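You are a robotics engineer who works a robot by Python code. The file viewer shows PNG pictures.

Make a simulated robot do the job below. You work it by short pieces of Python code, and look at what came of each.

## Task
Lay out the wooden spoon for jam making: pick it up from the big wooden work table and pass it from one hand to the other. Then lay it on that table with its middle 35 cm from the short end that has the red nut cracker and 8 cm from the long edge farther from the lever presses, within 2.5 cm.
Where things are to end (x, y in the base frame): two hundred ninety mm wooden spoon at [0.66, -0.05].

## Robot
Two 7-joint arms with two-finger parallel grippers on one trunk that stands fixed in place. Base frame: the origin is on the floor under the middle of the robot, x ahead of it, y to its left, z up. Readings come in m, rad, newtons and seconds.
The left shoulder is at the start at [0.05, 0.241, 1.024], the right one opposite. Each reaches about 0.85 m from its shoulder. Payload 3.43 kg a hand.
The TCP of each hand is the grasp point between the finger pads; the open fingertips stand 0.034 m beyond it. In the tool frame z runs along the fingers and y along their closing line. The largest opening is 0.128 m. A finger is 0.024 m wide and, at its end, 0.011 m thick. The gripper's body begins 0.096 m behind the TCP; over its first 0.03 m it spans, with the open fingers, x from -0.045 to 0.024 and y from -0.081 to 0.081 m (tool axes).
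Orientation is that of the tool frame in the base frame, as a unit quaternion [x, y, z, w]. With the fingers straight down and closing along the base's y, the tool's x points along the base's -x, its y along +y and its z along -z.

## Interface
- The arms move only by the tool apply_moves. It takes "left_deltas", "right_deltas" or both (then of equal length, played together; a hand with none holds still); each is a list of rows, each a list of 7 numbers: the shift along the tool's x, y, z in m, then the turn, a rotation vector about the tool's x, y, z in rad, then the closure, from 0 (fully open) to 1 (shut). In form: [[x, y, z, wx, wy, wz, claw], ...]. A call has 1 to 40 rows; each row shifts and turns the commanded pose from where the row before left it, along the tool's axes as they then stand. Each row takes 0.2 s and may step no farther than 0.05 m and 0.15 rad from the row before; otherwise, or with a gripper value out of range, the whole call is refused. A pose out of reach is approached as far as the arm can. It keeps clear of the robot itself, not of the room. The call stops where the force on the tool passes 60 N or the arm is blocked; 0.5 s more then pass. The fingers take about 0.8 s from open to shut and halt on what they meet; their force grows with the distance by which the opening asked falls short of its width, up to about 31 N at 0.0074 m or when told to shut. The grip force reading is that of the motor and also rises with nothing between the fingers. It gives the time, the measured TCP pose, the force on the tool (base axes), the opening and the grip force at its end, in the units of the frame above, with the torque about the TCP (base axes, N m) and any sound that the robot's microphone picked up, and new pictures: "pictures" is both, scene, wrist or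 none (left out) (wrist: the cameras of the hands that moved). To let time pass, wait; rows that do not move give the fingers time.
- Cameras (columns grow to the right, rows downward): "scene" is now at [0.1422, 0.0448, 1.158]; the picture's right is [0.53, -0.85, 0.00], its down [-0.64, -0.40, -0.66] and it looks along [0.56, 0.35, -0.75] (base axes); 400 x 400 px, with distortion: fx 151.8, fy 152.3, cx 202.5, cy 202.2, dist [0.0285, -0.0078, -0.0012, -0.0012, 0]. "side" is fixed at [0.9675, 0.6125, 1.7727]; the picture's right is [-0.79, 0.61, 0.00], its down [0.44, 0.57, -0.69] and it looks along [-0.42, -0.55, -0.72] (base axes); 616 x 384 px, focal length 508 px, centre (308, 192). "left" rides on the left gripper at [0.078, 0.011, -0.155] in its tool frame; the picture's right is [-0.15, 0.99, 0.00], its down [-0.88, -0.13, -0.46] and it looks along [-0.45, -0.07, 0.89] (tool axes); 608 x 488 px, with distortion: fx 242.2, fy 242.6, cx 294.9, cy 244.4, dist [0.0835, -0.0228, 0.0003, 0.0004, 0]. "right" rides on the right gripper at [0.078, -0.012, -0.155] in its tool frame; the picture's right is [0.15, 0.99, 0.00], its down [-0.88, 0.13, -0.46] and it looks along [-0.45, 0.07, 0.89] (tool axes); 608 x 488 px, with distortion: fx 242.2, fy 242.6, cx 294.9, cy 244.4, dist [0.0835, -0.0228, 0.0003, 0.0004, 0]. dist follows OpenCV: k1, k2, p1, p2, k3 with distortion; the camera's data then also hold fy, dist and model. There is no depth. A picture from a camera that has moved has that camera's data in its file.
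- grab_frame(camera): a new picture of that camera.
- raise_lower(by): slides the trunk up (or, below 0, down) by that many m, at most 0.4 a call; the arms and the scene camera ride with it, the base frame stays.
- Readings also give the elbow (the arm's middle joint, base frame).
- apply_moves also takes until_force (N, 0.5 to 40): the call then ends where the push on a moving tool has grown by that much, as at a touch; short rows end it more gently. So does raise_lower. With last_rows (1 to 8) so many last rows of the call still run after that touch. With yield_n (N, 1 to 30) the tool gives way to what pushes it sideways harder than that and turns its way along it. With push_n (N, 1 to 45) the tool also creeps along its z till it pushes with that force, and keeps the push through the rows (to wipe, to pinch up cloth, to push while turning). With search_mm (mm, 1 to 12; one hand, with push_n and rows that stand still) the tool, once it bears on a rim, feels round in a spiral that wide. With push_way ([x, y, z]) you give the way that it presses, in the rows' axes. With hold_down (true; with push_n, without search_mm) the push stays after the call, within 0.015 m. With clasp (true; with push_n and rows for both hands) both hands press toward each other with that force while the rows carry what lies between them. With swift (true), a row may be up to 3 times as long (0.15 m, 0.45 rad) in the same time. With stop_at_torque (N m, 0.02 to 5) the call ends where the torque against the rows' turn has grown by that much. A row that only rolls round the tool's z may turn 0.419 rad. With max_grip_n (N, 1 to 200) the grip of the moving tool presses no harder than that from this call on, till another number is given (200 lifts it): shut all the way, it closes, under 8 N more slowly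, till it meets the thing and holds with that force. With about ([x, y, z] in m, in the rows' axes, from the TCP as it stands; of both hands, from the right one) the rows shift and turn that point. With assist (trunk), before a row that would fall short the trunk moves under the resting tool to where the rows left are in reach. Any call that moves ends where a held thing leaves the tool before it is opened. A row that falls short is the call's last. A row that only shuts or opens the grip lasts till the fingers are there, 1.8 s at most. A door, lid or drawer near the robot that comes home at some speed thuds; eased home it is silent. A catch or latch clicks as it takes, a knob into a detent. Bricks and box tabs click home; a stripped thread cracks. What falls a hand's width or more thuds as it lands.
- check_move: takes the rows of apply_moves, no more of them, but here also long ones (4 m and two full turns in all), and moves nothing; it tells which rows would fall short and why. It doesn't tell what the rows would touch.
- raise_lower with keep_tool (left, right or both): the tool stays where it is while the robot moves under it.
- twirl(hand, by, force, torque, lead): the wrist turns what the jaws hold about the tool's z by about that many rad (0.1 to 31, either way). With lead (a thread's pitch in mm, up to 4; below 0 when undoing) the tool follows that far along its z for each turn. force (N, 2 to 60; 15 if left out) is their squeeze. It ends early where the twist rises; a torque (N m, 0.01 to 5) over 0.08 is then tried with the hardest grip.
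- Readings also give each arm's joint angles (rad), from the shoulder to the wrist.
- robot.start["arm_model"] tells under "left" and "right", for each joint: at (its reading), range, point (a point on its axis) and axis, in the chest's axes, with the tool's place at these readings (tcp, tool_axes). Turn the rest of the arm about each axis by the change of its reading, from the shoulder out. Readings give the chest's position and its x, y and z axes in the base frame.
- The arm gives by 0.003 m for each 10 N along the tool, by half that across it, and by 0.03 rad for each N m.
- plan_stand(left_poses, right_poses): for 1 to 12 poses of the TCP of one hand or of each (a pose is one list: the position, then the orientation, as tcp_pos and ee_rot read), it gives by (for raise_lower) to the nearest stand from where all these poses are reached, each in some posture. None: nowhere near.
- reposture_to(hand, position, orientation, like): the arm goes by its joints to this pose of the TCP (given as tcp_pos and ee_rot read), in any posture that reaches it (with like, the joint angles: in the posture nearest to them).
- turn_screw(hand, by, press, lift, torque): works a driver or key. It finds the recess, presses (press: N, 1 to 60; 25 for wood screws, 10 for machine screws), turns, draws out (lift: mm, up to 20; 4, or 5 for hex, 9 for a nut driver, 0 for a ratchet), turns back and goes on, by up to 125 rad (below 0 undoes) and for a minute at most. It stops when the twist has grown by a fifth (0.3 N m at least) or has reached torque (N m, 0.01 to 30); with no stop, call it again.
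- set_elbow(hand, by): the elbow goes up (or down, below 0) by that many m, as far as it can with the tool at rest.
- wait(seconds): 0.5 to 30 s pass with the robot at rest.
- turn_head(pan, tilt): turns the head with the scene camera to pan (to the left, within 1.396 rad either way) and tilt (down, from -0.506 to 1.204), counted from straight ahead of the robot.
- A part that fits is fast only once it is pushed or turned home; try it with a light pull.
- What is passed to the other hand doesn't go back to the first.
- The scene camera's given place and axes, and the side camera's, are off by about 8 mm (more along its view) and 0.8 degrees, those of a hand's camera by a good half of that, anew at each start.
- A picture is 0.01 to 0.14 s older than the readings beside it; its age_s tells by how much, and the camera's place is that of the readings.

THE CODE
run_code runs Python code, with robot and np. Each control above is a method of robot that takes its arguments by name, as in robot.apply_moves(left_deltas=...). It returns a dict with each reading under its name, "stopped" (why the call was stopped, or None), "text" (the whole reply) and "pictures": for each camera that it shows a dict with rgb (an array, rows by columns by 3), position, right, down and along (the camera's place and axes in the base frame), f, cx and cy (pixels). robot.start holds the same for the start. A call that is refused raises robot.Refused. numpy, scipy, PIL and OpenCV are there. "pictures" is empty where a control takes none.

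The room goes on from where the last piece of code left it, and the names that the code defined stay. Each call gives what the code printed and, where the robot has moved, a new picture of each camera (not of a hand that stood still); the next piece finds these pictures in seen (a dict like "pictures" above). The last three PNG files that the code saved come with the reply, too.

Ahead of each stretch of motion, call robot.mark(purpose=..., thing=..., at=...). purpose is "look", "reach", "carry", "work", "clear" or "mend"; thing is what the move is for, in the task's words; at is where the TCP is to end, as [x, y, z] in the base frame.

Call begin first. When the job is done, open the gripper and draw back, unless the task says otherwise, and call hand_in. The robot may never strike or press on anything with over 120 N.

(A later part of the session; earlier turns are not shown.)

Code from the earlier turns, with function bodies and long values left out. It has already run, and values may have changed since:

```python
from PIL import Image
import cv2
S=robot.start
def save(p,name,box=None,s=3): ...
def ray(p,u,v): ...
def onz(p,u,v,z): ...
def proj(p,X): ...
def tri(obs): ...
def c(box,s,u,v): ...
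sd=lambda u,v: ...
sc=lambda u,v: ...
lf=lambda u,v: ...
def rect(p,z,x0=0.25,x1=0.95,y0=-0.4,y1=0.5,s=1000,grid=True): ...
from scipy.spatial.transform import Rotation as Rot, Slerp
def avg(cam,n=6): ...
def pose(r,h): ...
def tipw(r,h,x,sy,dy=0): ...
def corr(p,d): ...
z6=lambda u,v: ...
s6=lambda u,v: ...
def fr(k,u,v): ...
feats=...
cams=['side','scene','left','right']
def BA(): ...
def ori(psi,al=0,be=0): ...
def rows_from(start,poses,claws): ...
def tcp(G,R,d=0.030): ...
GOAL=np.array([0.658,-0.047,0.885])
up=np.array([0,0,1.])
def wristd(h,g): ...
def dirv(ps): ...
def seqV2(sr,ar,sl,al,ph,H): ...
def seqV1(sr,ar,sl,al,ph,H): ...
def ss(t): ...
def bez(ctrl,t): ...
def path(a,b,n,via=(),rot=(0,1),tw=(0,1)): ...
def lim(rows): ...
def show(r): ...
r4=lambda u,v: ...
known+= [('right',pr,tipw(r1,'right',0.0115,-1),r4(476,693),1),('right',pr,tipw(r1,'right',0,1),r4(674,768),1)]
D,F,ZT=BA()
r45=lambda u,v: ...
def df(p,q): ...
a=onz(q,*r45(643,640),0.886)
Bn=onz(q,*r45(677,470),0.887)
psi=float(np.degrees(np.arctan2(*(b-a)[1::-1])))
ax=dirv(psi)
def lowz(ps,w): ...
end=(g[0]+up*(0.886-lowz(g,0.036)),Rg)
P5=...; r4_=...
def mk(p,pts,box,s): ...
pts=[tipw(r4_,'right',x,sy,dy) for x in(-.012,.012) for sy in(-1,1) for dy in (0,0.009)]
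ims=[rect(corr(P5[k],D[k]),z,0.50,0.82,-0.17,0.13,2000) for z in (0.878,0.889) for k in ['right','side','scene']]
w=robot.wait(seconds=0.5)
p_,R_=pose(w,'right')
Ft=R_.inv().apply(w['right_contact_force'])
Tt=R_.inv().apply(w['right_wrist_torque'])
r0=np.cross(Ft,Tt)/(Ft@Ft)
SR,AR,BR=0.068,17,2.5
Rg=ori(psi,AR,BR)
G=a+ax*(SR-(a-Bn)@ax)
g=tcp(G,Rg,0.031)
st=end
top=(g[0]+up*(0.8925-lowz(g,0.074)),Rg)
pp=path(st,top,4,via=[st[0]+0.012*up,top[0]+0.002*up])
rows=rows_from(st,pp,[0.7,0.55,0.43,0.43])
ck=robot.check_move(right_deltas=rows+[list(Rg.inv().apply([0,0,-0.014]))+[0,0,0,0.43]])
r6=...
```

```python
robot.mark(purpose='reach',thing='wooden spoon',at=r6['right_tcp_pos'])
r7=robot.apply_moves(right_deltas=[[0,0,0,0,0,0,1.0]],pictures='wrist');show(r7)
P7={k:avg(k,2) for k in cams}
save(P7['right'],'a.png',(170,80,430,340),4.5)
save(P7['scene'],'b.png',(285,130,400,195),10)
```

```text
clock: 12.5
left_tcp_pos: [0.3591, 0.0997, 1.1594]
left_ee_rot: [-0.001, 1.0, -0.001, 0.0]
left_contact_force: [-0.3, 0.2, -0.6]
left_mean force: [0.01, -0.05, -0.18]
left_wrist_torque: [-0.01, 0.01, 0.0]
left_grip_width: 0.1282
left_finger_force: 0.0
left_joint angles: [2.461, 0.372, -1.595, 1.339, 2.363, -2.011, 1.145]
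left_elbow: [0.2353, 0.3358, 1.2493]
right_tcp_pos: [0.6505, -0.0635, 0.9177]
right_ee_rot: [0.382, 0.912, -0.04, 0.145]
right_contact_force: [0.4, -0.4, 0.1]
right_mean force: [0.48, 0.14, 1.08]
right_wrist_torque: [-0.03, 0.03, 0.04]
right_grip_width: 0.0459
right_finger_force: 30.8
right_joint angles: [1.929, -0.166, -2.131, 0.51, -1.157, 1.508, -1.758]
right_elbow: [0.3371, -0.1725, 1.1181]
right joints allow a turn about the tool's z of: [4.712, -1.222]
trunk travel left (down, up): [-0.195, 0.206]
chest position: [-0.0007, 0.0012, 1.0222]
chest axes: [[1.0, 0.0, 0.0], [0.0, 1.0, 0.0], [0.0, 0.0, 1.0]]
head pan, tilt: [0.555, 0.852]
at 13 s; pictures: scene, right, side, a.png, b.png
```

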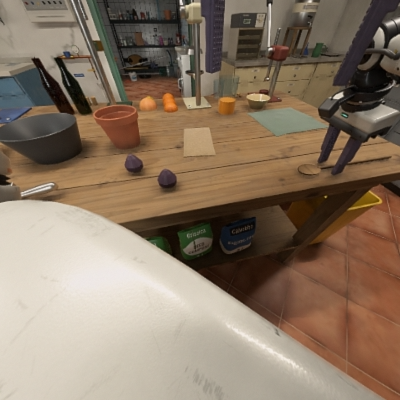

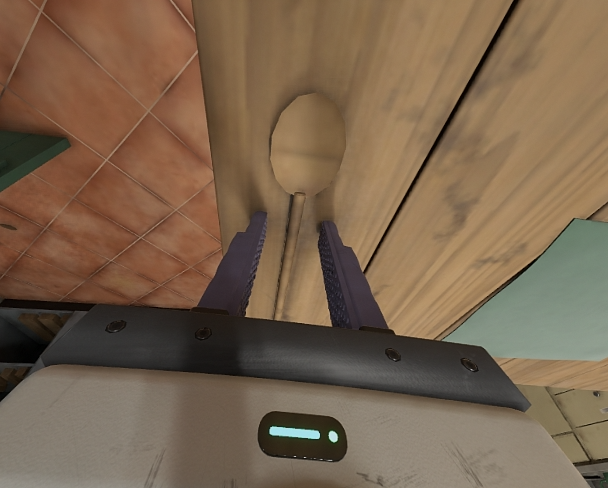

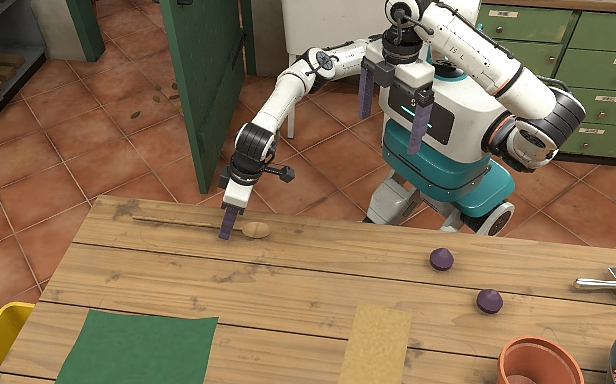

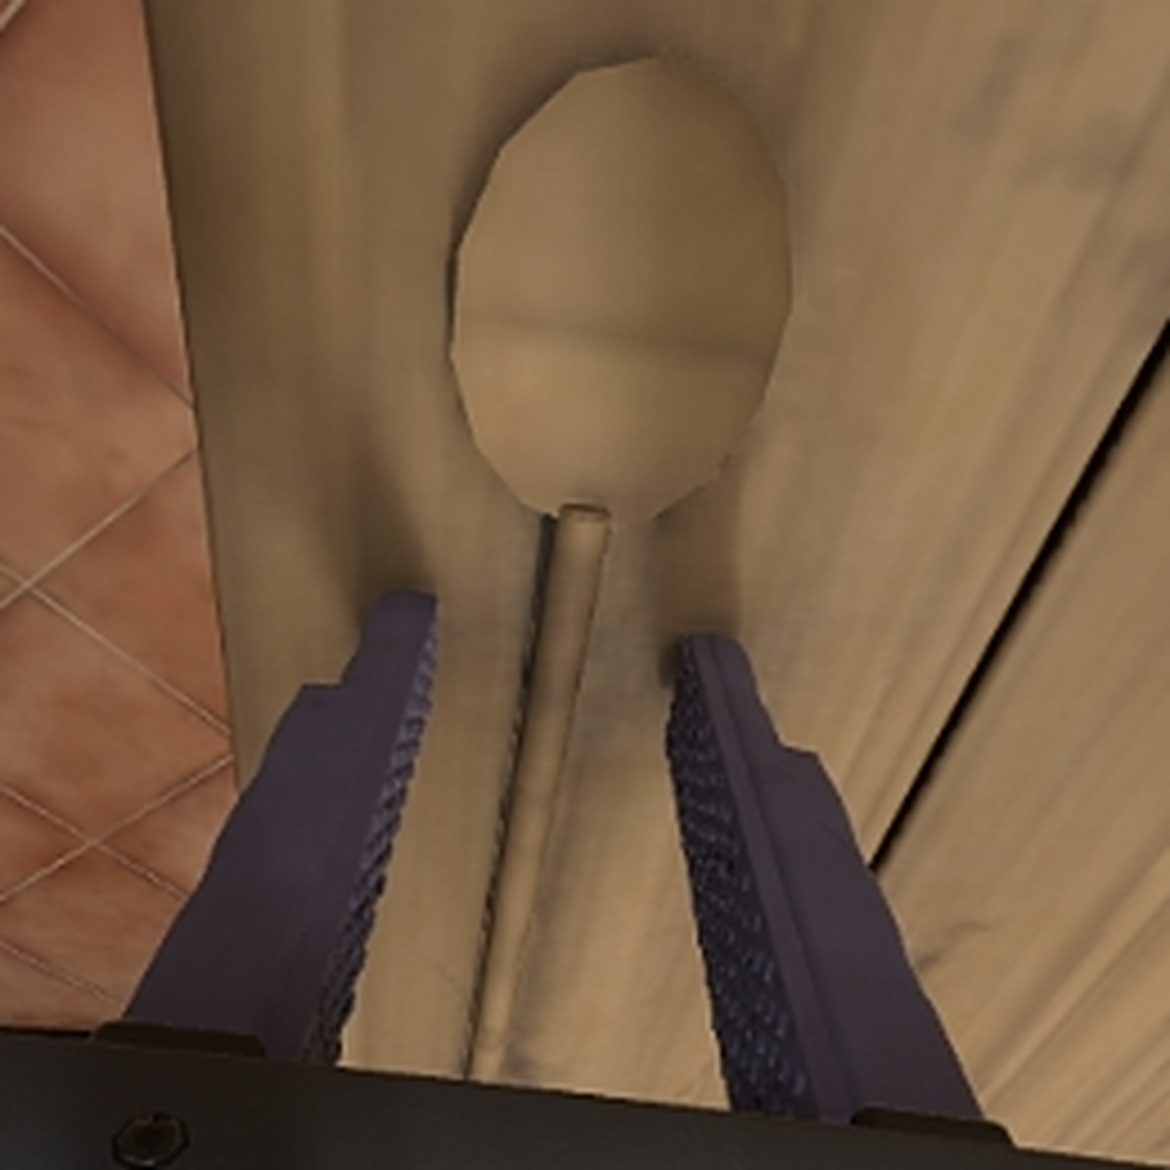

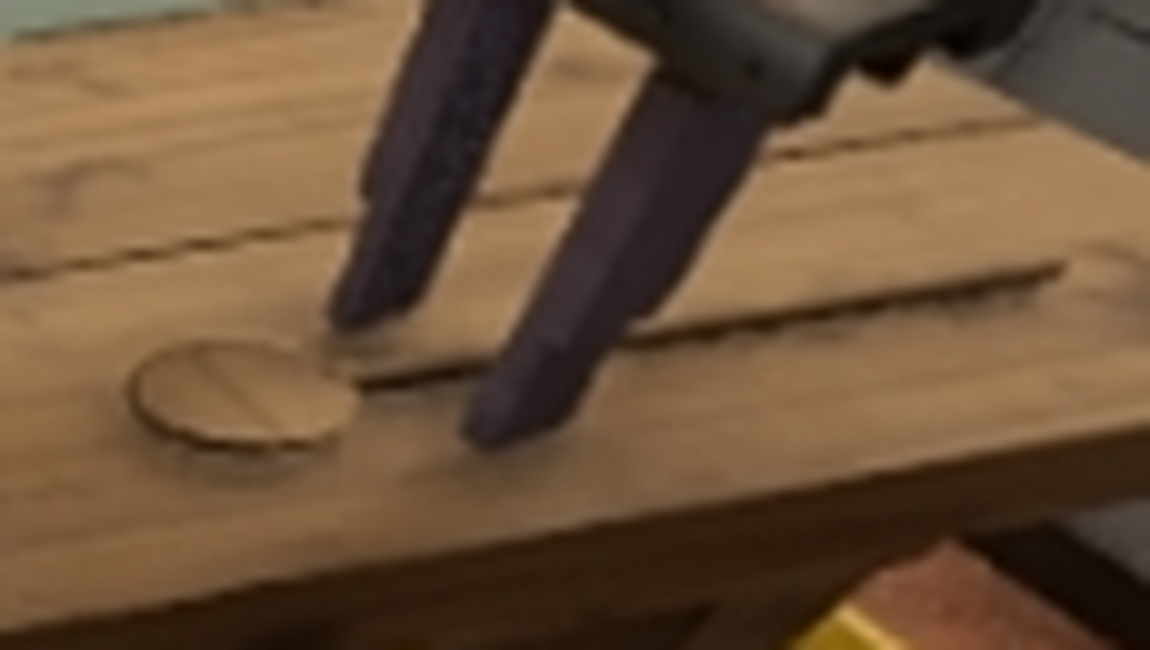

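```python
gp=pose(r7,'right')
q=corr(P7['right'],D['right'])
a=onz(q,*r45(584,525),0.887);b=onz(q,*r45(480,1070),0.887);tipb=onz(q,*r45(655,57),0.889)
print(a,b,tipb,np.degrees(np.arctan2(*(b-a)[1::-1])))
he=tri([(corr(P7['side'],D['side']),132.6,217.6),(corr(P7['scene'],D['scene']),*c((285,130),10,1066,262))]);print(he,np.linalg.norm((he[0]-tipb)[:2]))
lift=(gp[0]+np.array([-0.02,0.004,0.045]),gp[1])
pp=path(gp,lift,5,via=[gp[0]+np.array([-0.004,0,0.03])])
rows=rows_from(gp,pp,[1]*5)
ck=robot.check_move(right_deltas=rows);print(ck['text'])
if 'every row' in ck['text']:
    robot.mark(purpose='carry',thing='wooden spoon',at=[0.455,0.003,0.99])
    r8=robot.apply_moves(right_deltas=rows,pictures='wrist');show(r8)
    P8={k:avg(k,2) for k in cams}
    save(P8['right'],'a.png',(170,80,430,340),4.5)
    save(P8['scene'],'b.png',(285,110,400,195),10)
    save(P8['side'],'c.png',(110,150,310,260),6)
```

```text
[ 0.63653017 -0.04812208  0.887     ] [ 0.76693911 -0.18241796  0.887     ] [ 0.58743144 -0.00096336  0.889     ] -45.84127341413422
(array([ 0.81868223, -0.22621442,  0.88497057]), [0.0026, 0.0026]) 0.3228234293919712
every row is in reach
clock: 13.8
left_tcp_pos: [0.3591, 0.0996, 1.1594]
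left_ee_rot: [-0.001, 1.0, -0.001, 0.0]
left_contact_force: [-0.3, 0.5, -0.2]
left_wrist_torque: [-0.01, -0.01, -0.02]
left_grip_width: 0.1282
left_finger_force: 0.0
left_joint angles: [2.461, 0.372, -1.595, 1.339, 2.363, -2.011, 1.145]
left_elbow: [0.2376, 0.3356, 1.2528]
right_tcp_pos: [0.6311, -0.0589, 0.9617]
right_ee_rot: [0.382, 0.911, -0.04, 0.146]
right_contact_force: [0.2, -0.4, -0.6]
right_wrist_torque: [0.01, 0.01, 0.02]
right_grip_width: 0.0459
right_finger_force: 31.0
right_joint angles: [2.028, -0.14, -2.096, 0.588, -1.138, 1.571, -1.724]
right_elbow: [0.3289, -0.1793, 1.1476]
right joints allow a turn about the tool's z of: [4.712, -1.222]
trunk travel left (down, up): [-0.195, 0.206]
chest position: [-0.0007, 0.0012, 1.0222]
chest axes: [[1.0, 0.0, 0.0], [0.0, 1.0, 0.0], [0.0, 0.0, 1.0]]
head pan, tilt: [0.555, 0.852]
at 14 s; pictures: scene, right, side, a.png, b.png, c.png
```

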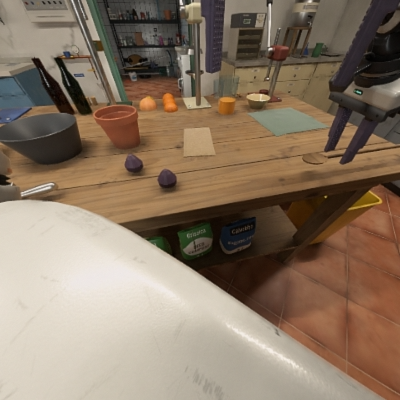

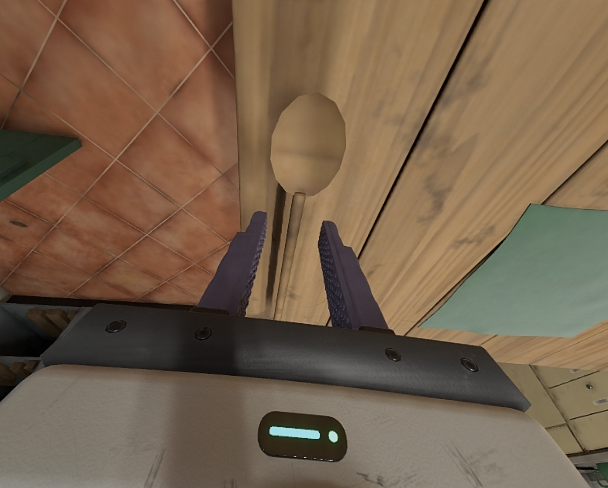

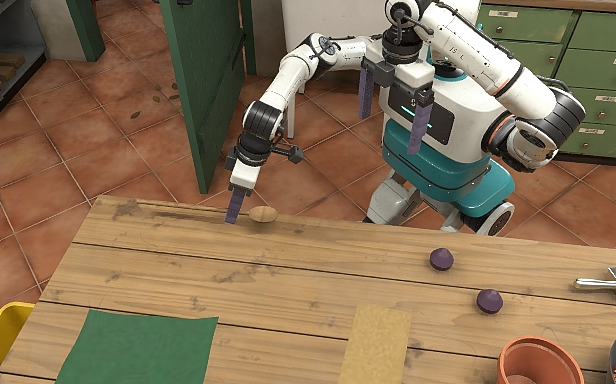

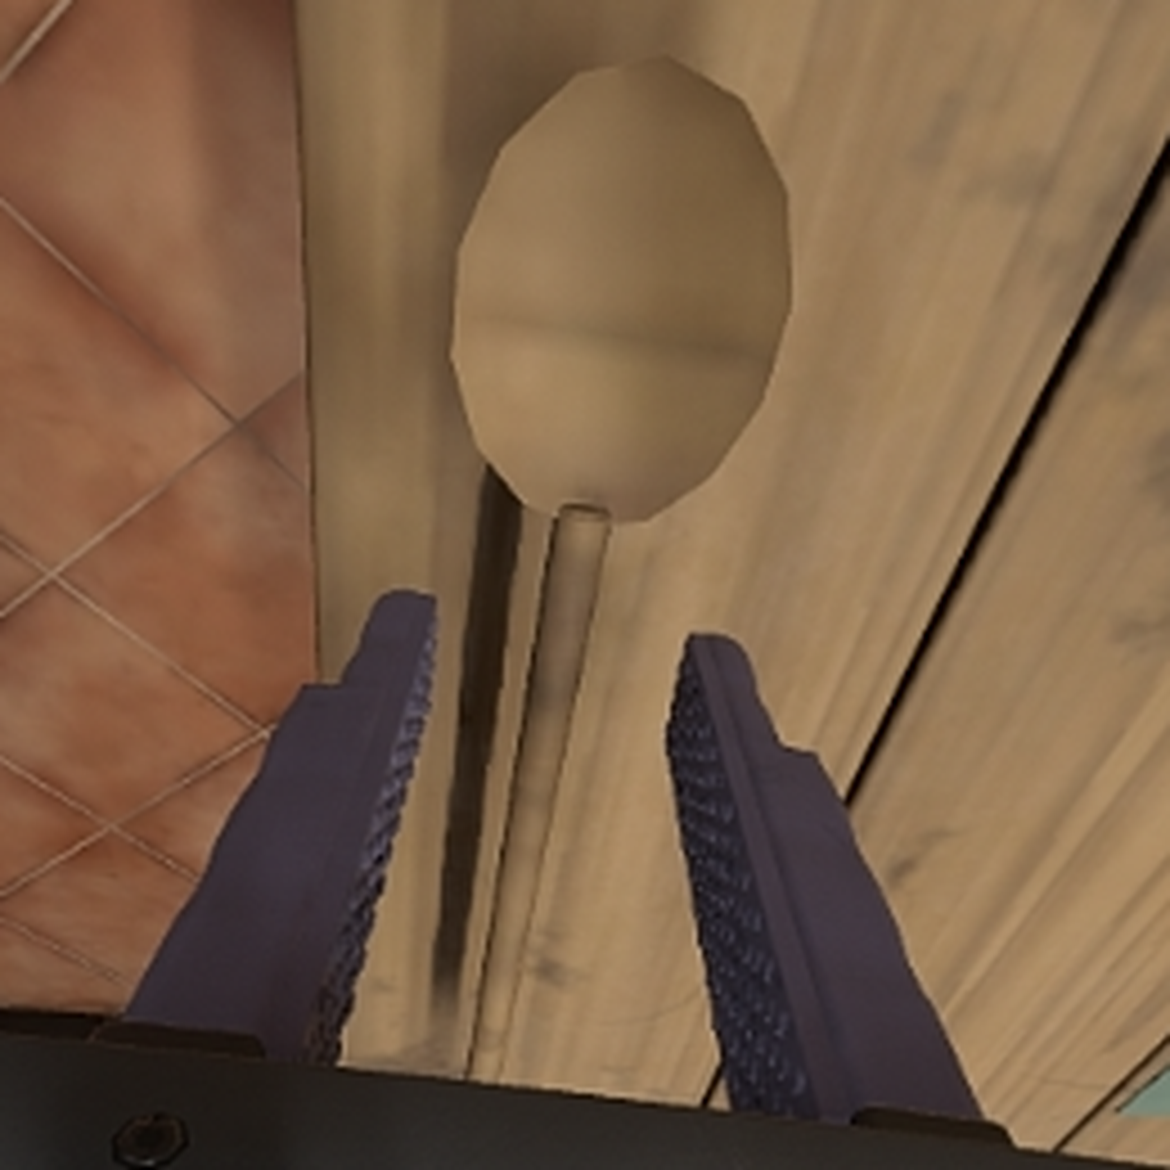

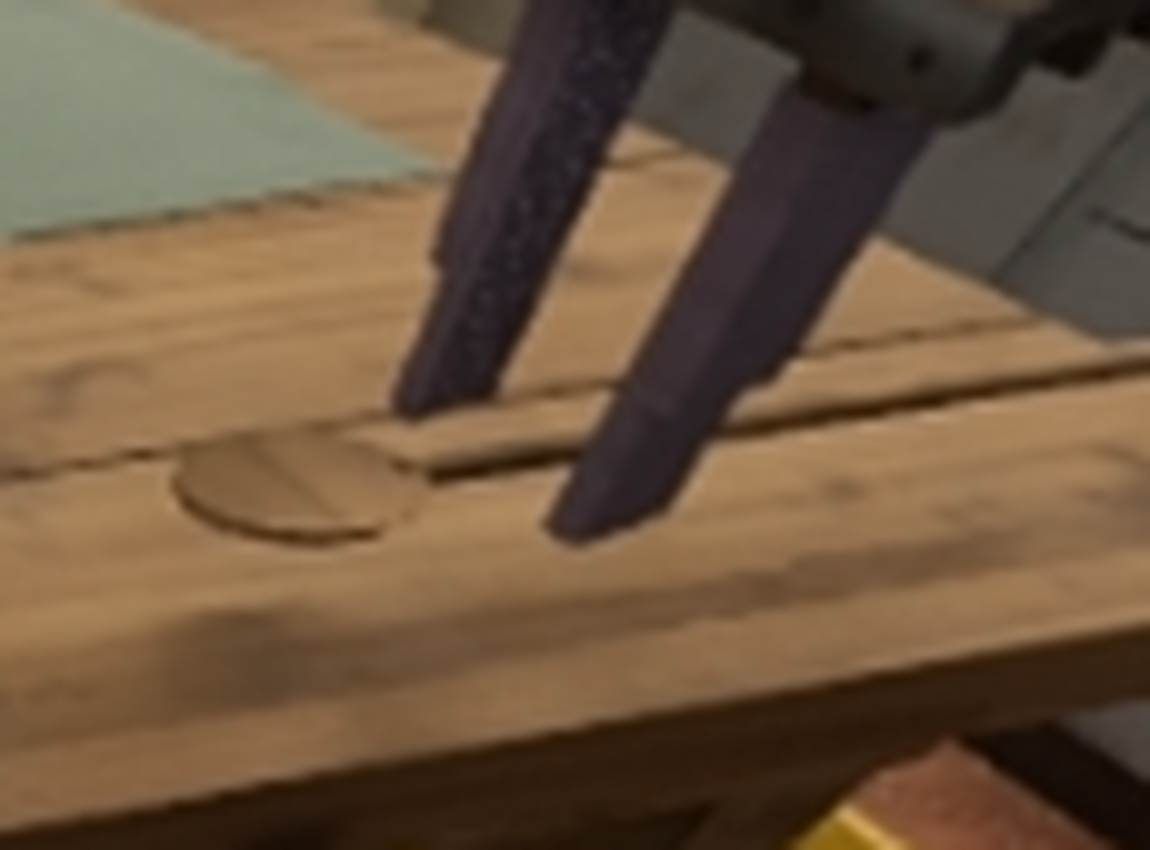

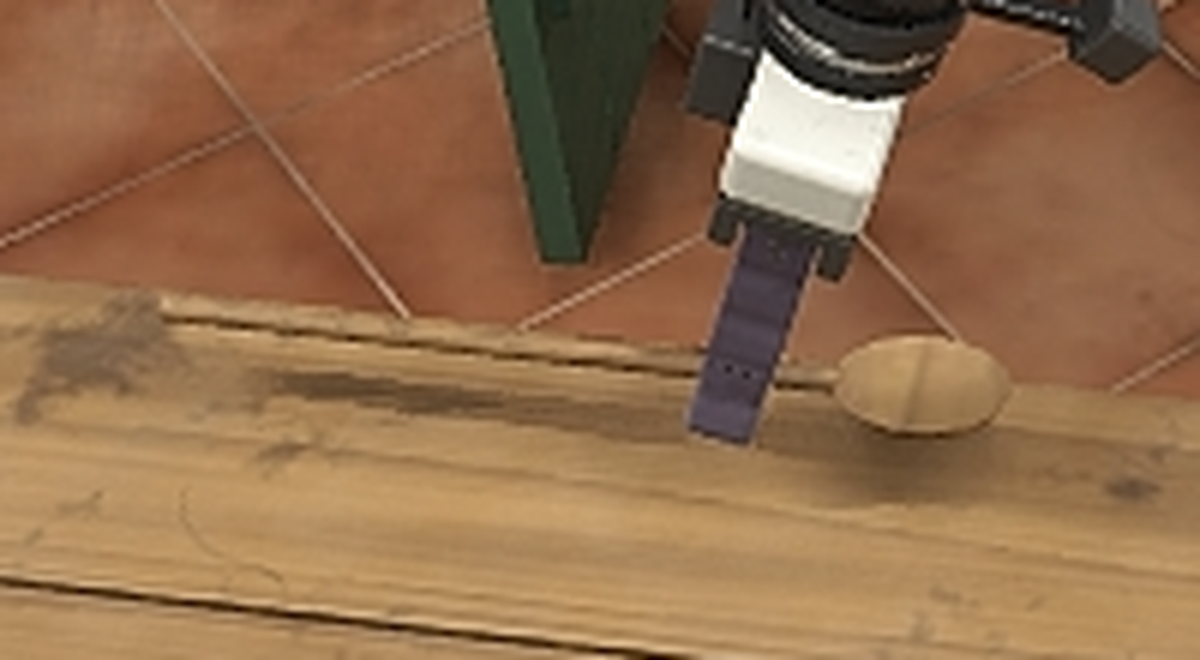

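```python
def mul(A,B_): return (A[0]+A[1].apply(B_[0]),A[1]*B_[1])
def inv(A): return (-A[1].inv().apply(A[0]),A[1].inv())
u0=dirv(-45.6);mid0=a+u0*(0.161-(a-tipb)@u0);mid0[2]=0.886
Sp0=(mid0,Rot.from_euler('z',-45.6,degrees=True)*Rot.from_euler('x',2.0,degrees=True))
R_S=mul(inv(gp),Sp0);S_R=inv(R_S);print('right tip in spoon frame',S_R[0]+S_R[1].apply([0,0,.034]))
AL=14;XL=0.04
S_L=tcp([XL,0,-0.0015],ori(180,AL),0.034);print('left low corner over spoon bottom',lowz(S_L,.046)+0.006)
AM=S['arm_model'];CH=np.array([0.0,0.0,1.0225])
def fk(h,qv):
    m=AM[h];Rr=Rot.identity();t=np.zeros(3);pts=[];axs=[]
    for i in range(7):
        p0=np.array(m['point'][i]);a0=np.array(m['axis'][i])
        p=Rr.apply(p0)+t;pts.append(p+CH);axs.append(Rr.apply(a0))
        Rr=Rr*Rot.from_rotvec(a0*(qv[i]-m['at'][i]));t=p-Rr.apply(p0)
    return Rr.apply(m['tcp'])+t+CH,Rr*Rot.from_matrix(np.array(m['tool_axes']).T),np.array(pts),np.array(axs)
def ik(h,qv,T):
    qv=np.array(qv,float);rg=np.array(AM[h]['range'])
    for _ in range(25):
        p,Rr,pts,axs=fk(h,qv);e=np.r_[T[0]-p,0.3*(T[1]*Rr.inv()).as_rotvec()]
        if np.linalg.norm(e)<3e-4:break
        J=np.vstack([np.cross(axs,p-pts).T,0.3*axs.T]);qv=np.clip(qv+J.T@np.linalg.solve(J@J.T+1e-4*np.eye(6),e),rg[:,0],rg[:,1])
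    return qv
def spheres(T,w,pts):
    L=[([0,sy*(w/2+.008),z],.014) for sy in(-1,1) for z in np.linspace(.024,-.09,7)]
    L+=[([0,y,z],.029) for y in np.linspace(-.06,.06,5) for z in(-.115,-.135)]+[([-.035,0,-.13],.024),([0,0,-.17],.045),([0,0,-.236],.058),([.083,0,-.165],.026)]
    out=[(T[0]+T[1].apply(p),r) for p,r in L]
    out+=[(pts[3]+(pts[5]-pts[3])*t,.052) for t in np.linspace(0,.85,7)]
    return np.array([o[0] for o in out]),np.array([o[1] for o in out])
def clear(r,pl,pr_,wl,wr):
    ql,qr=r['left_joint angles'],r['right_joint angles'];ds=[]
    for Tl,Tr,a_,b_ in zip(pl,pr_,wl,wr):
        ql=ik('left',ql,Tl);qr=ik('right',qr,Tr)
        A,ra=spheres(Tl,a_,fk('left',ql)[2]);B_,rb=spheres(Tr,b_,fk('right',qr)[2])
        ds.append((np.linalg.norm(A[:,None]-B_[None],axis=2)-ra[:,None]-rb[None]).min())
    return np.round(ds,3),ql.round(2),qr.round(2)
def plan(M,ph,tilt=0,n=22):
    Sp=(np.array(M),Rot.from_euler('z',ph,degrees=True)*Rot.from_euler('y',tilt,degrees=True))
    hr=mul(Sp,S_R);hl=mul(Sp,S_L);zl=hl[1].apply([0,0,1]);prel=(hl[0]-0.05*zl,hl[1])
    sr_,sl_=pose(r8,'right'),pose(r8,'left')
    pR=path(sr_,hr,n,via=[(sr_[0]+hr[0])/2+0.01*up])
    pL=path(sl_,prel,n,via=[sl_[0]+np.array([0.08,0.06,-0.04]),prel[0]-0.05*zl],rot=(0.0,1))
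    cl=[0.38*ss((i+1)/n) for i in range(n)]
    rr=rows_from(sr_,pR,[1]*n);rl=rows_from(sl_,pL,cl)
    pl=mul((GOAL,Rot.from_euler('z',135.3,degrees=True)),S_L)
    ex=rows_from(prel,[hl,(pl[0]+0.03*up,pl[1]),pl],[.38,1,1])
    away=(hr[0]+np.array([-0.07,-0.17,0.08]),ori(10,8))
    ck=robot.check_move(right_deltas=rr+rows_from(hr,[hr,away,away],[1,0,0]),left_deltas=rl+ex)
    print(M,ph,tilt,lim(rr),lim(rl),ck['text'][:200]);print(*clear(r8,pL+[hl],pR+[hr],[.128*(1-c_) for c_ in cl]+[.08],[.046]*n+[.09]))
    return dict(Sp=Sp,hr=hr,hl=hl,prel=prel,rr=rr,rl=rl,ok='every row' in ck['text'])
for M,ph,t in [([0.49,0.07,0.955],55,0),([0.51,0.07,0.95],55,0),([0.51,0.07,0.95],62,0),([0.51,0.07,0.95],70,0),([0.51,0.07,0.95],48,0)]:
    pl_=plan(M,ph,t)
```

```text
right tip in spoon frame [-0.06216742  0.00050588 -0.00078008]
left low corner over spoon bottom 0.0015969372528039805
[0.49, 0.07, 0.955] 55 0 (np.float64(0.0134), np.float64(0.1194)) (np.float64(0.0167), np.float64(0.149)) every row is in reach
[0.092 0.095 0.098 0.102 0.091 0.076 0.067 0.065 0.072 0.077 0.064 0.054
 0.052 0.058 0.07  0.085 0.093 0.095 0.097 0.096 0.095 0.095 0.075] [ 1.86  0.37 -1.41  1.09  1.95 -1.88 -1.34] [ 2.16  0.34 -1.7   1.62 -1.1   1.33 -2.85]
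[0.51, 0.07, 0.95] 55 0 (np.float64(0.0121), np.float64(0.1194)) (np.float64(0.0184), np.float64(0.149)) every row is in reach
[0.092 0.095 0.098 0.102 0.092 0.078 0.068 0.065 0.072 0.077 0.064 0.054
 0.052 0.058 0.071 0.085 0.093 0.096 0.097 0.096 0.096 0.095 0.075] [ 1.86  0.32 -1.44  0.96  1.93 -1.88 -1.42] [ 2.13  0.32 -1.72  1.55 -1.11  1.33 -2.9 ]
[0.51, 0.07, 0.95] 62 0 (np.float64(0.0115), np.float64(0.1278)) (np.float64(0.0179), np.float64(0.1408)) every row is in reach
[0.092 0.095 0.098 0.103 0.092 0.079 0.071 0.071 0.079 0.083 0.068 0.06
 0.059 0.065 0.076 0.09  0.096 0.098 0.098 0.097 0.096 0.095 0.075] [ 1.86  0.37 -1.44  1.05  1.94 -1.84 -1.27] [ 1.96  0.33 -1.5   1.5  -1.25  1.49 -3.  ]
[0.51, 0.07, 0.95] 70 0 (np.float64(0.0109), np.float64(0.1372)) (np.float64(0.0173), np.float64(0.1314)) right hand would fall short: row 19, 20, 21, 22, 23 (row 19: joint 7 at its end (1 is at the shoulder); short by 0.005 m and 0.07 rad; another posture of the arm reaches the last pose; with assist the
[0.092 0.095 0.099 0.103 0.092 0.08  0.074 0.076 0.087 0.086 0.073 0.066
 0.066 0.072 0.082 0.094 0.099 0.1   0.099 0.097 0.096 0.095 0.075] [ 1.86  0.42 -1.44  1.14  1.95 -1.8  -1.09] [ 1.64  0.24 -1.06  1.44 -1.56  1.81 -3.  ]
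[0.51, 0.07, 0.95] 48 0 (np.float64(0.0127), np.float64(0.1111)) (np.float64(0.019), np.float64(0.1572)) every row is in reach
[0.092 0.094 0.098 0.102 0.093 0.078 0.066 0.06  0.065 0.07  0.059 0.048
 0.044 0.051 0.065 0.081 0.09  0.094 0.096 0.096 0.095 0.095 0.075] [ 1.88  0.26 -1.5   0.87  1.97 -1.89 -1.59] [ 2.16  0.3  -1.73  1.58 -1.12  1.32 -2.74]
at 14 s; pictures: scene, side
```

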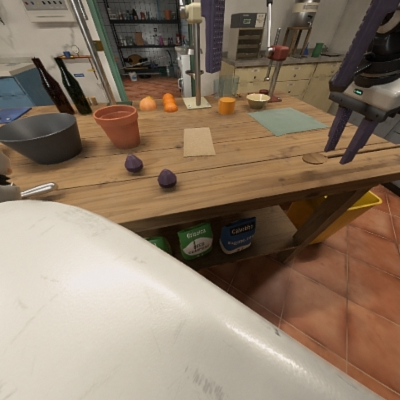

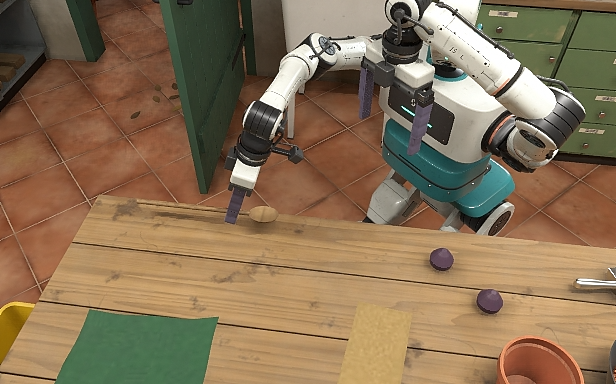

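```python
PL=plan([0.51,0.07,0.955],55,0,23)
if PL['ok']:
    robot.mark(purpose='carry',thing='wooden spoon',at=[float(v) for v in PL['hr'][0]])
    r9=robot.apply_moves(right_deltas=PL['rr'],left_deltas=PL['rl'],pictures='wrist');show(r9)
    for h,T in(('right',PL['hr']),('left',PL['prel'])):
        p_=pose(r9,h);print(h,(p_[0]-T[0]).round(4),(p_[1]*T[1].inv()).as_rotvec().round(3))
    P9={k:avg(k,2) for k in cams}
    Sp=mul(pose(r9,'right'),R_S)
    pts=[Sp[0]+Sp[1].apply([x,0,0]) for x in(-.161,-.095,0,XL,.161)]
    Image.fromarray(mk(corr(P9['left'],D['left']),pts,(130,20,460,350),3.5)).save('a.png')
    Image.fromarray(mk(corr(P9['scene'],D['scene']),pts,(190,80,340,200),8)).save('b.png')
    Image.fromarray(mk(corr(P9['side'],D['side']),pts,(220,120,420,320),5)).save('c.png')
```

```text
[0.51, 0.07, 0.955] 55 0 (np.float64(0.0117), np.float64(0.1145)) (np.float64(0.0175), np.float64(0.1428)) every row is in reach
[0.092 0.094 0.097 0.102 0.096 0.082 0.07  0.065 0.068 0.077 0.071 0.058
 0.052 0.053 0.062 0.075 0.089 0.093 0.096 0.097 0.096 0.096 0.095 0.075] [ 1.86  0.31 -1.44  0.95  1.93 -1.89 -1.42] [ 2.14  0.32 -1.71  1.54 -1.1   1.35 -2.9 ]
clock: 19.0
left_tcp_pos: [0.5451, 0.118, 1.0336]
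left_ee_rot: [0.881, 0.458, -0.108, 0.053]
left_contact_force: [-0.4, -0.6, -1.1]
left_wrist_torque: [-0.01, -0.01, 0.04]
left_grip_width: 0.0788
left_finger_force: 0.0
left_joint angles: [1.981, 0.227, -1.532, 0.726, 2.011, -1.963, -1.541]
left_elbow: [0.3312, 0.2897, 1.1447]
right_tcp_pos: [0.4684, 0.0094, 0.9883]
right_ee_rot: [-0.459, 0.876, 0.074, 0.13]
right_contact_force: [-0.8, 0.0, -0.6]
right_wrist_torque: [-0.02, 0.02, -0.02]
right_grip_width: 0.0459
right_finger_force: 31.1
right_joint angles: [2.147, 0.321, -1.724, 1.541, -1.089, 1.333, -2.908]
right_elbow: [0.3041, -0.3171, 1.1833]
left joints allow a turn about the tool's z of: [1.396, -4.712]
right joints allow a turn about the tool's z of: [6.283, -0.175]
trunk travel left (down, up): [-0.195, 0.206]
chest position: [0.0011, -0.0001, 1.0236]
chest axes: [[1.0, 0.0, 0.0], [0.0, 1.0, 0.0], [0.0, 0.0, 1.0]]
head pan, tilt: [0.555, 0.852]
right [ 0.0001 -0.0017  0.0016] [ 0.005  0.006 -0.001]
left [ 0.0005 -0.0014 -0.0014] [ 0.006  0.003 -0.002]
at 19 s; pictures: scene, right, left, side, a.png, b.png, c.png
```

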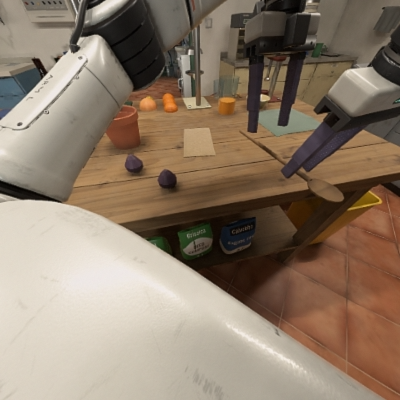

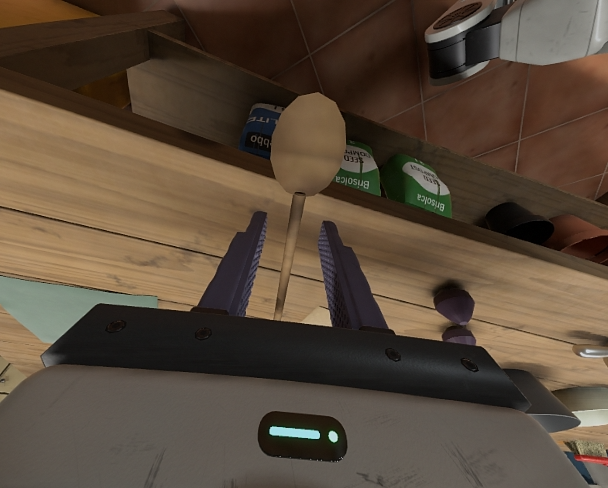

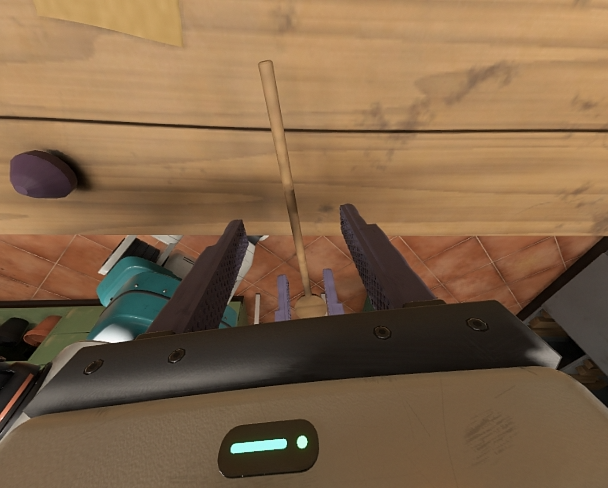

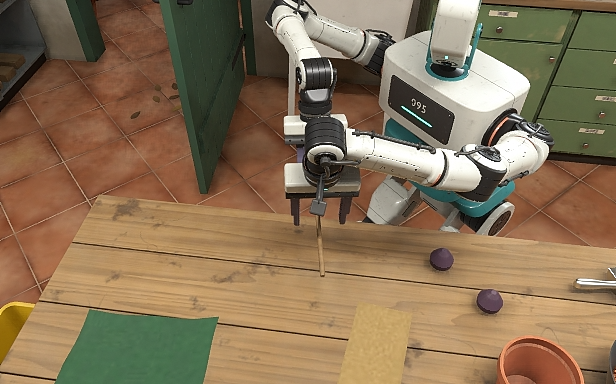

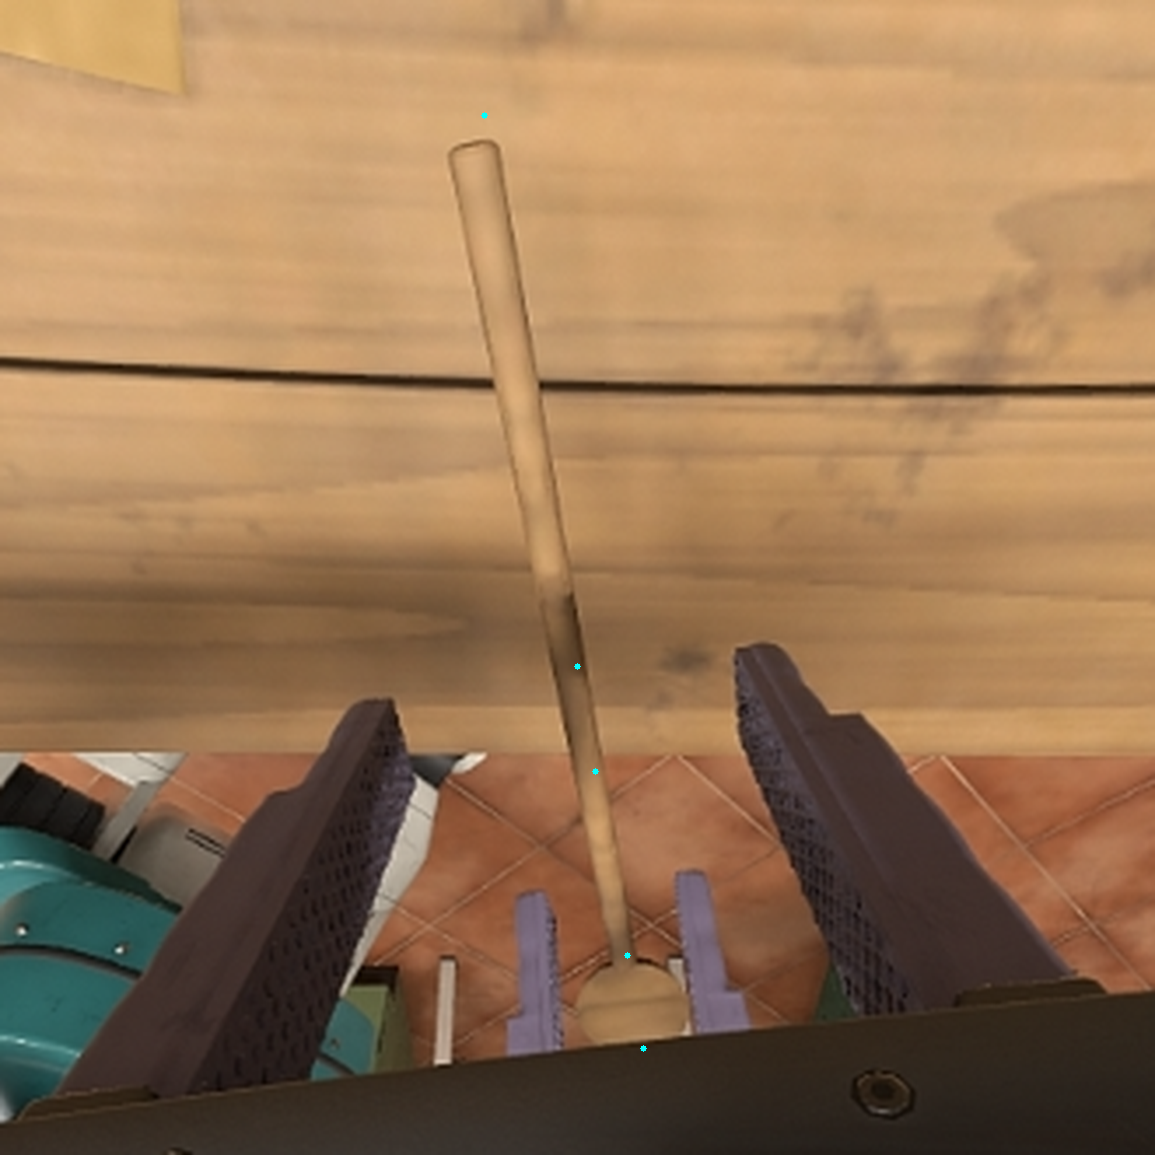

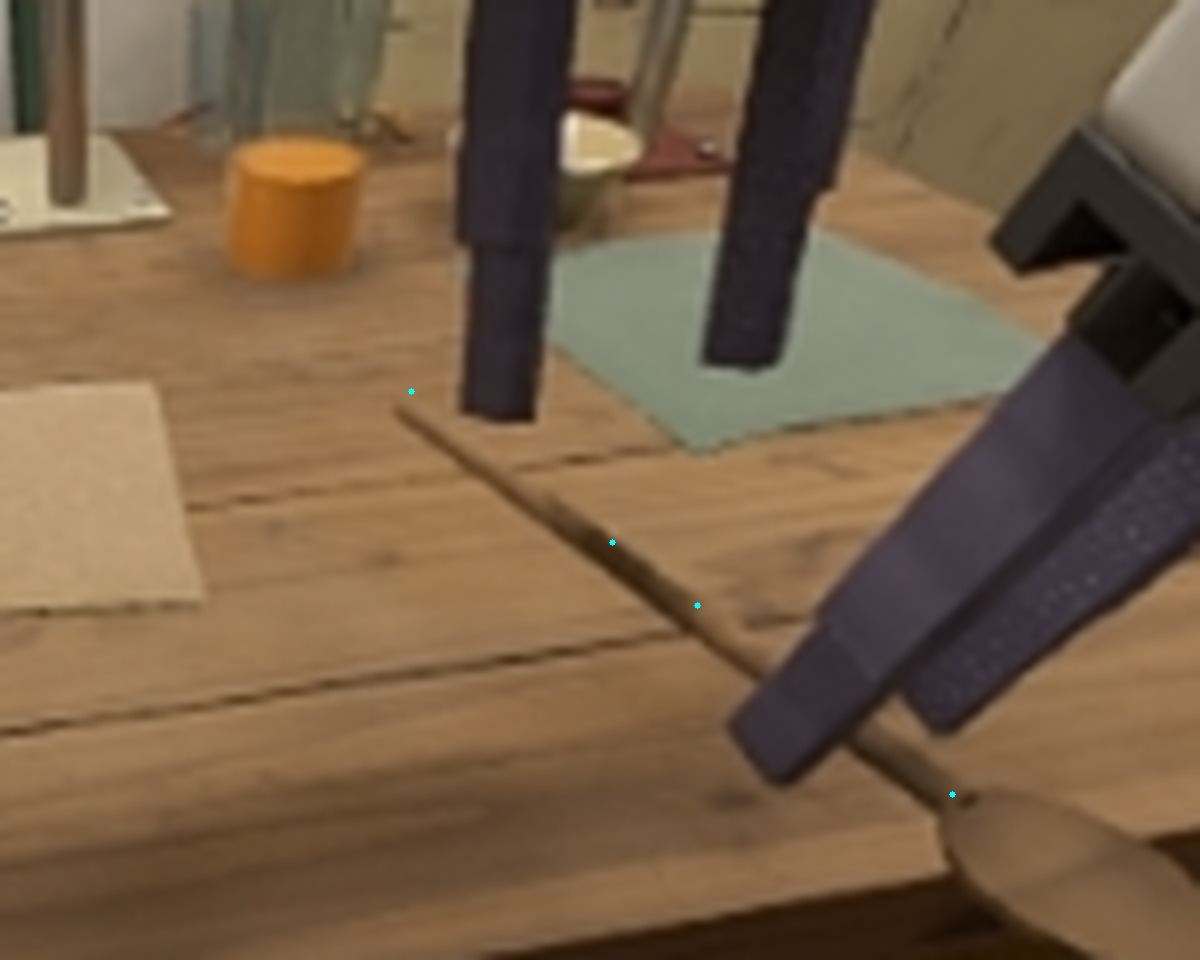

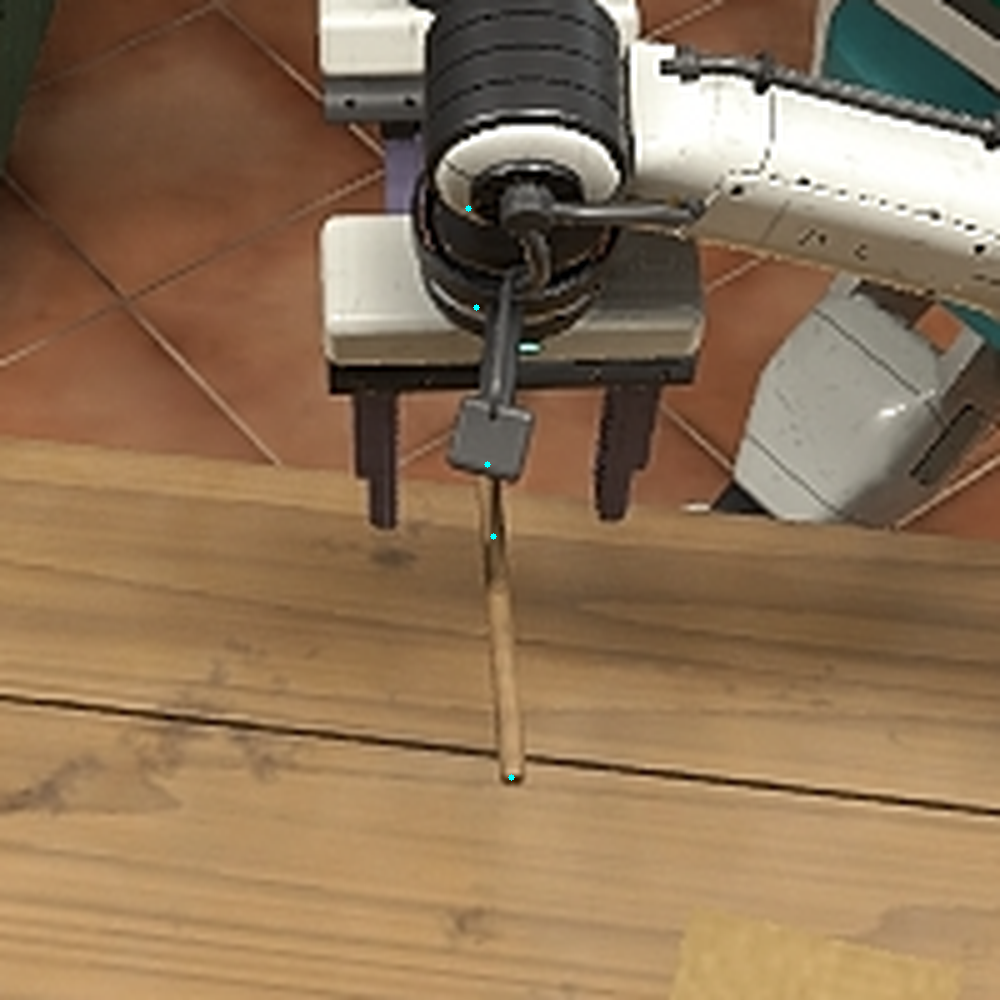

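```python
l35=lambda u,v:c((130,20),3.5,u,v);s8=lambda u,v:c((190,80),8,u,v);d5=lambda u,v:c((220,120),5,u,v)
new=[('scene',P9['scene'],tipw(r9,'left',0,1),s8(742,367),0.7),('scene',P9['scene'],tipw(r9,'left',0,-1,0.008),s8(498,419),0.8),
 ('scene',P9['scene'],tipw(r9,'right',0.011,1),s8(944,735),1),
 ('side',P9['side'],tipw(r9,'left',0.011,1,0.005),d5(384,529),0.8),('side',P9['side'],tipw(r9,'left',0.011,-1,0.005),d5(611,520),0.8),
 ('left',P9['left'],tipw(r9,'left',0.0115,-1),l35(391,699),0.8),('left',P9['left'],tipw(r9,'left',0.0115,1),l35(735,650),0.8),
 ('left',P9['left'],tipw(r9,'right',-0.011,1,0.005),l35(531,891),1),('left',P9['left'],tipw(r9,'right',-0.011,-1,0.005),l35(691,870),1)]
for k,p,X,uv,sg in new: print(k,proj(corr(p,D[k]),X)[0].round(1),np.round(uv,1))
known+=new
feats['hend9']=(0,[('left',P9['left'],l35(473,147)),('scene',P9['scene'],s8(398,402)),('side',P9['side'],d5(512,778))])
feats['sp2'][1].append(('left',P9['left'],l35(186,94)))
feats['knotB'][1].append(('left',P9['left'],l35(688,660)))
D,F,ZT=BA()
print('end in spoon frame',Sp[1].inv().apply(F['hend9']-Sp[0]))
# handle line from two planes
def plane(p,uv1,uv2):
    o,r1_=ray(p,*uv1);_,r2_=ray(p,*uv2);n_=np.cross(r1_,r2_);n_/=np.linalg.norm(n_);return n_,n_@o
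pl1=plane(corr(P9['left'],D['left']),l35(474,160),l35(620,950));pl2=plane(corr(P9['scene'],D['scene']),s8(400,403),s8(945,794))
ux=Sp[1].apply([1,0,0])
for x in (-0.062,XL,0.16):
    X=np.linalg.solve([pl1[0],pl2[0],ux],[pl1[1],pl2[1],ux@Sp[0]+x]);print(Sp[1].inv().apply(X-Sp[0]).round(4))
e=F['edge2']-F['corner'];e/=np.linalg.norm(e);n_=np.array([e[1],-e[0],0]);print(e,F['corner']+.35*e+.08*n_)
```

```text
scene [281.7 124.9] [282.2 125.4]
scene [252.  131.2] [251.8 131.9]
scene [290.6 176.7] [307.5 171.4]
side [297.2 223.2] [296.3 225.3]
side [341.4 222. ] [341.7 223.5]
left [244.2 220. ] [241.2 219.2]
left [340.8 206.4] [339.5 205.2]
left [282.5 275.6] [281.2 274.1]
left [327.1 269.7] [326.9 268.1]
cost 197.52406722819003 101 ztab 0.8793329220583571 0.0010400892576036597
side [ 0.0008 -0.0006 -0.007  -0.0071  0.011  -0.0093]
scene [-0.0079  0.0041 -0.0022  0.0093 -0.0022  0.0068]
left [ 0.004  -0.0011  0.0014 -0.0045 -0.0036 -0.0013]
right [ 0.0024 -0.0018 -0.0042 -0.0026 -0.0043  0.0001]
sp1 [0.4803 0.3354 0.8799]
sp2 [0.5438 0.2531 0.8791]
knotA [0.6219 0.204  0.8792]
knotB [0.5342 0.0326 0.8787]
knotC [0.522  0.3909 0.8797]
cloth [0.7903 0.1126 0.8796]
knotD [ 0.7988 -0.0509  0.8792]
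corner [ 0.8501 -0.3442  0.8793]
edge2 [0.244  0.2523 0.8793]
bowl [ 0.5561 -0.0089  0.8853]
hend [ 0.7611 -0.2144  0.8829]
fig1 [0.3463 0.2887 0.9313]
fig2 [0.347  0.4147 0.9314]
neck [ 0.5784 -0.0322  0.8837]
hend9 [0.5981 0.1985 0.9545]
end in spoon frame [ 0.1570844   0.00263997 -0.00224555]
[-0.062   0.0022 -0.0038]
[ 0.04    0.0026 -0.004 ]
[ 0.16    0.003  -0.0043]
[-0.71273161  0.70143685  0.        ] [ 0.65676647 -0.04163251  0.87933292]
at 19 s; pictures: none, as the robot has not moved
```

```python
known[-7]=('scene',P9['scene'],tipw(r9,'right',0.011,-1),s8(944,735),1)
D,F,ZT=BA()
print('end in spoon frame',Sp[1].inv().apply(F['hend9']-Sp[0]))
pl1=plane(corr(P9['left'],D['left']),l35(474,160),l35(620,950));pl2=plane(corr(P9['scene'],D['scene']),s8(400,403),s8(945,794))
for x in (-0.062,XL,0.16):
    X=np.linalg.solve([pl1[0],pl2[0],ux],[pl1[1],pl2[1],ux@Sp[0]+x]);print(Sp[1].inv().apply(X-Sp[0]).round(4))
e=F['edge2']-F['corner'];e/=np.linalg.norm(e);n_=np.array([e[1],-e[0],0]);print(e,F['corner']+.35*e+.08*n_)
print(Sp[0],Sp[1].as_euler('ZYX',degrees=True))
```

```text
cost 58.0163722362035 101 ztab 0.8796977559235952 0.001040269053301971
side [ 0.0021  0.0003 -0.0055 -0.0059  0.0098 -0.0079]
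scene [-0.0031  0.0027 -0.0047  0.0031 -0.005  -0.0042]
left [ 0.0045 -0.0015  0.002  -0.0063 -0.0053 -0.0023]
right [ 0.0025 -0.0021 -0.004  -0.0046 -0.0053 -0.0009]
sp1 [0.4803 0.3343 0.8801]
sp2 [0.5438 0.2525 0.8795]
knotA [0.6219 0.2032 0.8796]
knotB [0.5343 0.0321 0.8792]
knotC [0.5219 0.3897 0.8798]
cloth [0.7897 0.112  0.8799]
knotD [ 0.7985 -0.0512  0.8797]
corner [ 0.8494 -0.3455  0.8797]
edge2 [0.2448 0.2518 0.8797]
bowl [ 0.556  -0.0092  0.887 ]
hend [ 0.7613 -0.2125  0.8875]
fig1 [0.3466 0.2878 0.931 ]
fig2 [0.3471 0.4139 0.9303]
neck [ 0.5783 -0.0323  0.8847]
hend9 [0.598  0.1981 0.955 ]
end in spoon frame [ 0.15670047  0.0024995  -0.00176466]
[-0.062   0.002   0.0001]
[ 0.04    0.0024 -0.0015]
[ 0.16    0.0029 -0.0034]
[-0.71141091  0.70277629  0.        ] [ 0.65661243 -0.04259359  0.87969776]
[0.50997695 0.06844366 0.95663837] [ 5.49223596e+01 -3.79151849e-02  4.23811045e-01]
at 19 s; pictures: none, as the robot has not moved
```

```python
Sp2=mul(Sp,(np.array([-0.002,0.002,-0.001]),Rot.from_euler('y',0.4,degrees=True)))
S_L=tcp([XL,0,-0.0012],ori(180,AL),0.034)
hl=mul(Sp2,S_L);st=pose(r9,'left')
rows=rows_from(st,path(st,hl,6),[0.38]*6)
ck=robot.check_move(left_deltas=rows);print(ck['text'])
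if 'every row' in ck['text']:
    robot.mark(purpose='reach',thing='wooden spoon',at=[float(v) for v in hl[0]])
    r10=robot.apply_moves(left_deltas=rows)
    er=Sp2[1].inv().apply(pose(r10,'left')[0]-hl[0]-(pose(r10,'right')[0]-pose(r9,'right')[0]))
    print(er,r10['left_contact_force'],r10['right_contact_force'],r10['stopped'])
    if np.abs(er).max()<0.0035 and np.linalg.norm(r10['left_contact_force'])<2.5 and not r10['stopped']:
        r11=robot.apply_moves(left_deltas=[[0,0,0,0,0,0,1.0]],pictures='wrist');show(r11)
    P11={k:avg(k,2) for k in cams}
    save(P11['left'],'a.png',(130,0,460,350),3.3)
    save(P11['scene'],'b.png',(210,100,360,220),8)
    save(P11['right'],'c.png',(170,80,430,340),4.5)
```

```text
every row is in reach
[ 0.00087761  0.00073929 -0.0004356 ] [0.3, -0.4, 0.4] [0.1, -0.3, -0.1] None
clock: 21.8
left_tcp_pos: [0.5352, 0.1088, 0.9884]
left_ee_rot: [0.879, 0.459, -0.11, 0.059]
left_contact_force: [1.1, -0.6, -0.4]
left_mean force: [0.37, -0.11, 0.03]
left_wrist_torque: [-0.04, 0.03, 0.02]
left_grip_width: 0.0457
left_finger_force: 31.4
left_joint angles: [1.897, 0.319, -1.51, 0.96, 2.0, -1.852, -1.428]
left_elbow: [0.3333, 0.3197, 1.1221]
right_tcp_pos: [0.4684, 0.0094, 0.9884]
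right_ee_rot: [-0.46, 0.875, 0.073, 0.13]
right_contact_force: [-0.5, 0.1, 0.0]
right_mean force: [-0.12, 0.37, -0.58]
right_wrist_torque: [-0.01, 0.03, 0.1]
right_grip_width: 0.0459
right_finger_force: 31.0
right_joint angles: [2.147, 0.321, -1.723, 1.541, -1.089, 1.333, -2.911]
right_elbow: [0.3041, -0.3171, 1.1833]
left joints allow a turn about the tool's z of: [1.571, -4.712]
trunk travel left (down, up): [-0.195, 0.206]
chest position: [0.0011, -0.0001, 1.0236]
chest axes: [[1.0, 0.0, 0.0], [0.0, 1.0, 0.0], [0.0, 0.0, 1.0]]
head pan, tilt: [0.555, 0.852]
at 22 s; pictures: scene, left, side, a.png, b.png, c.png
```

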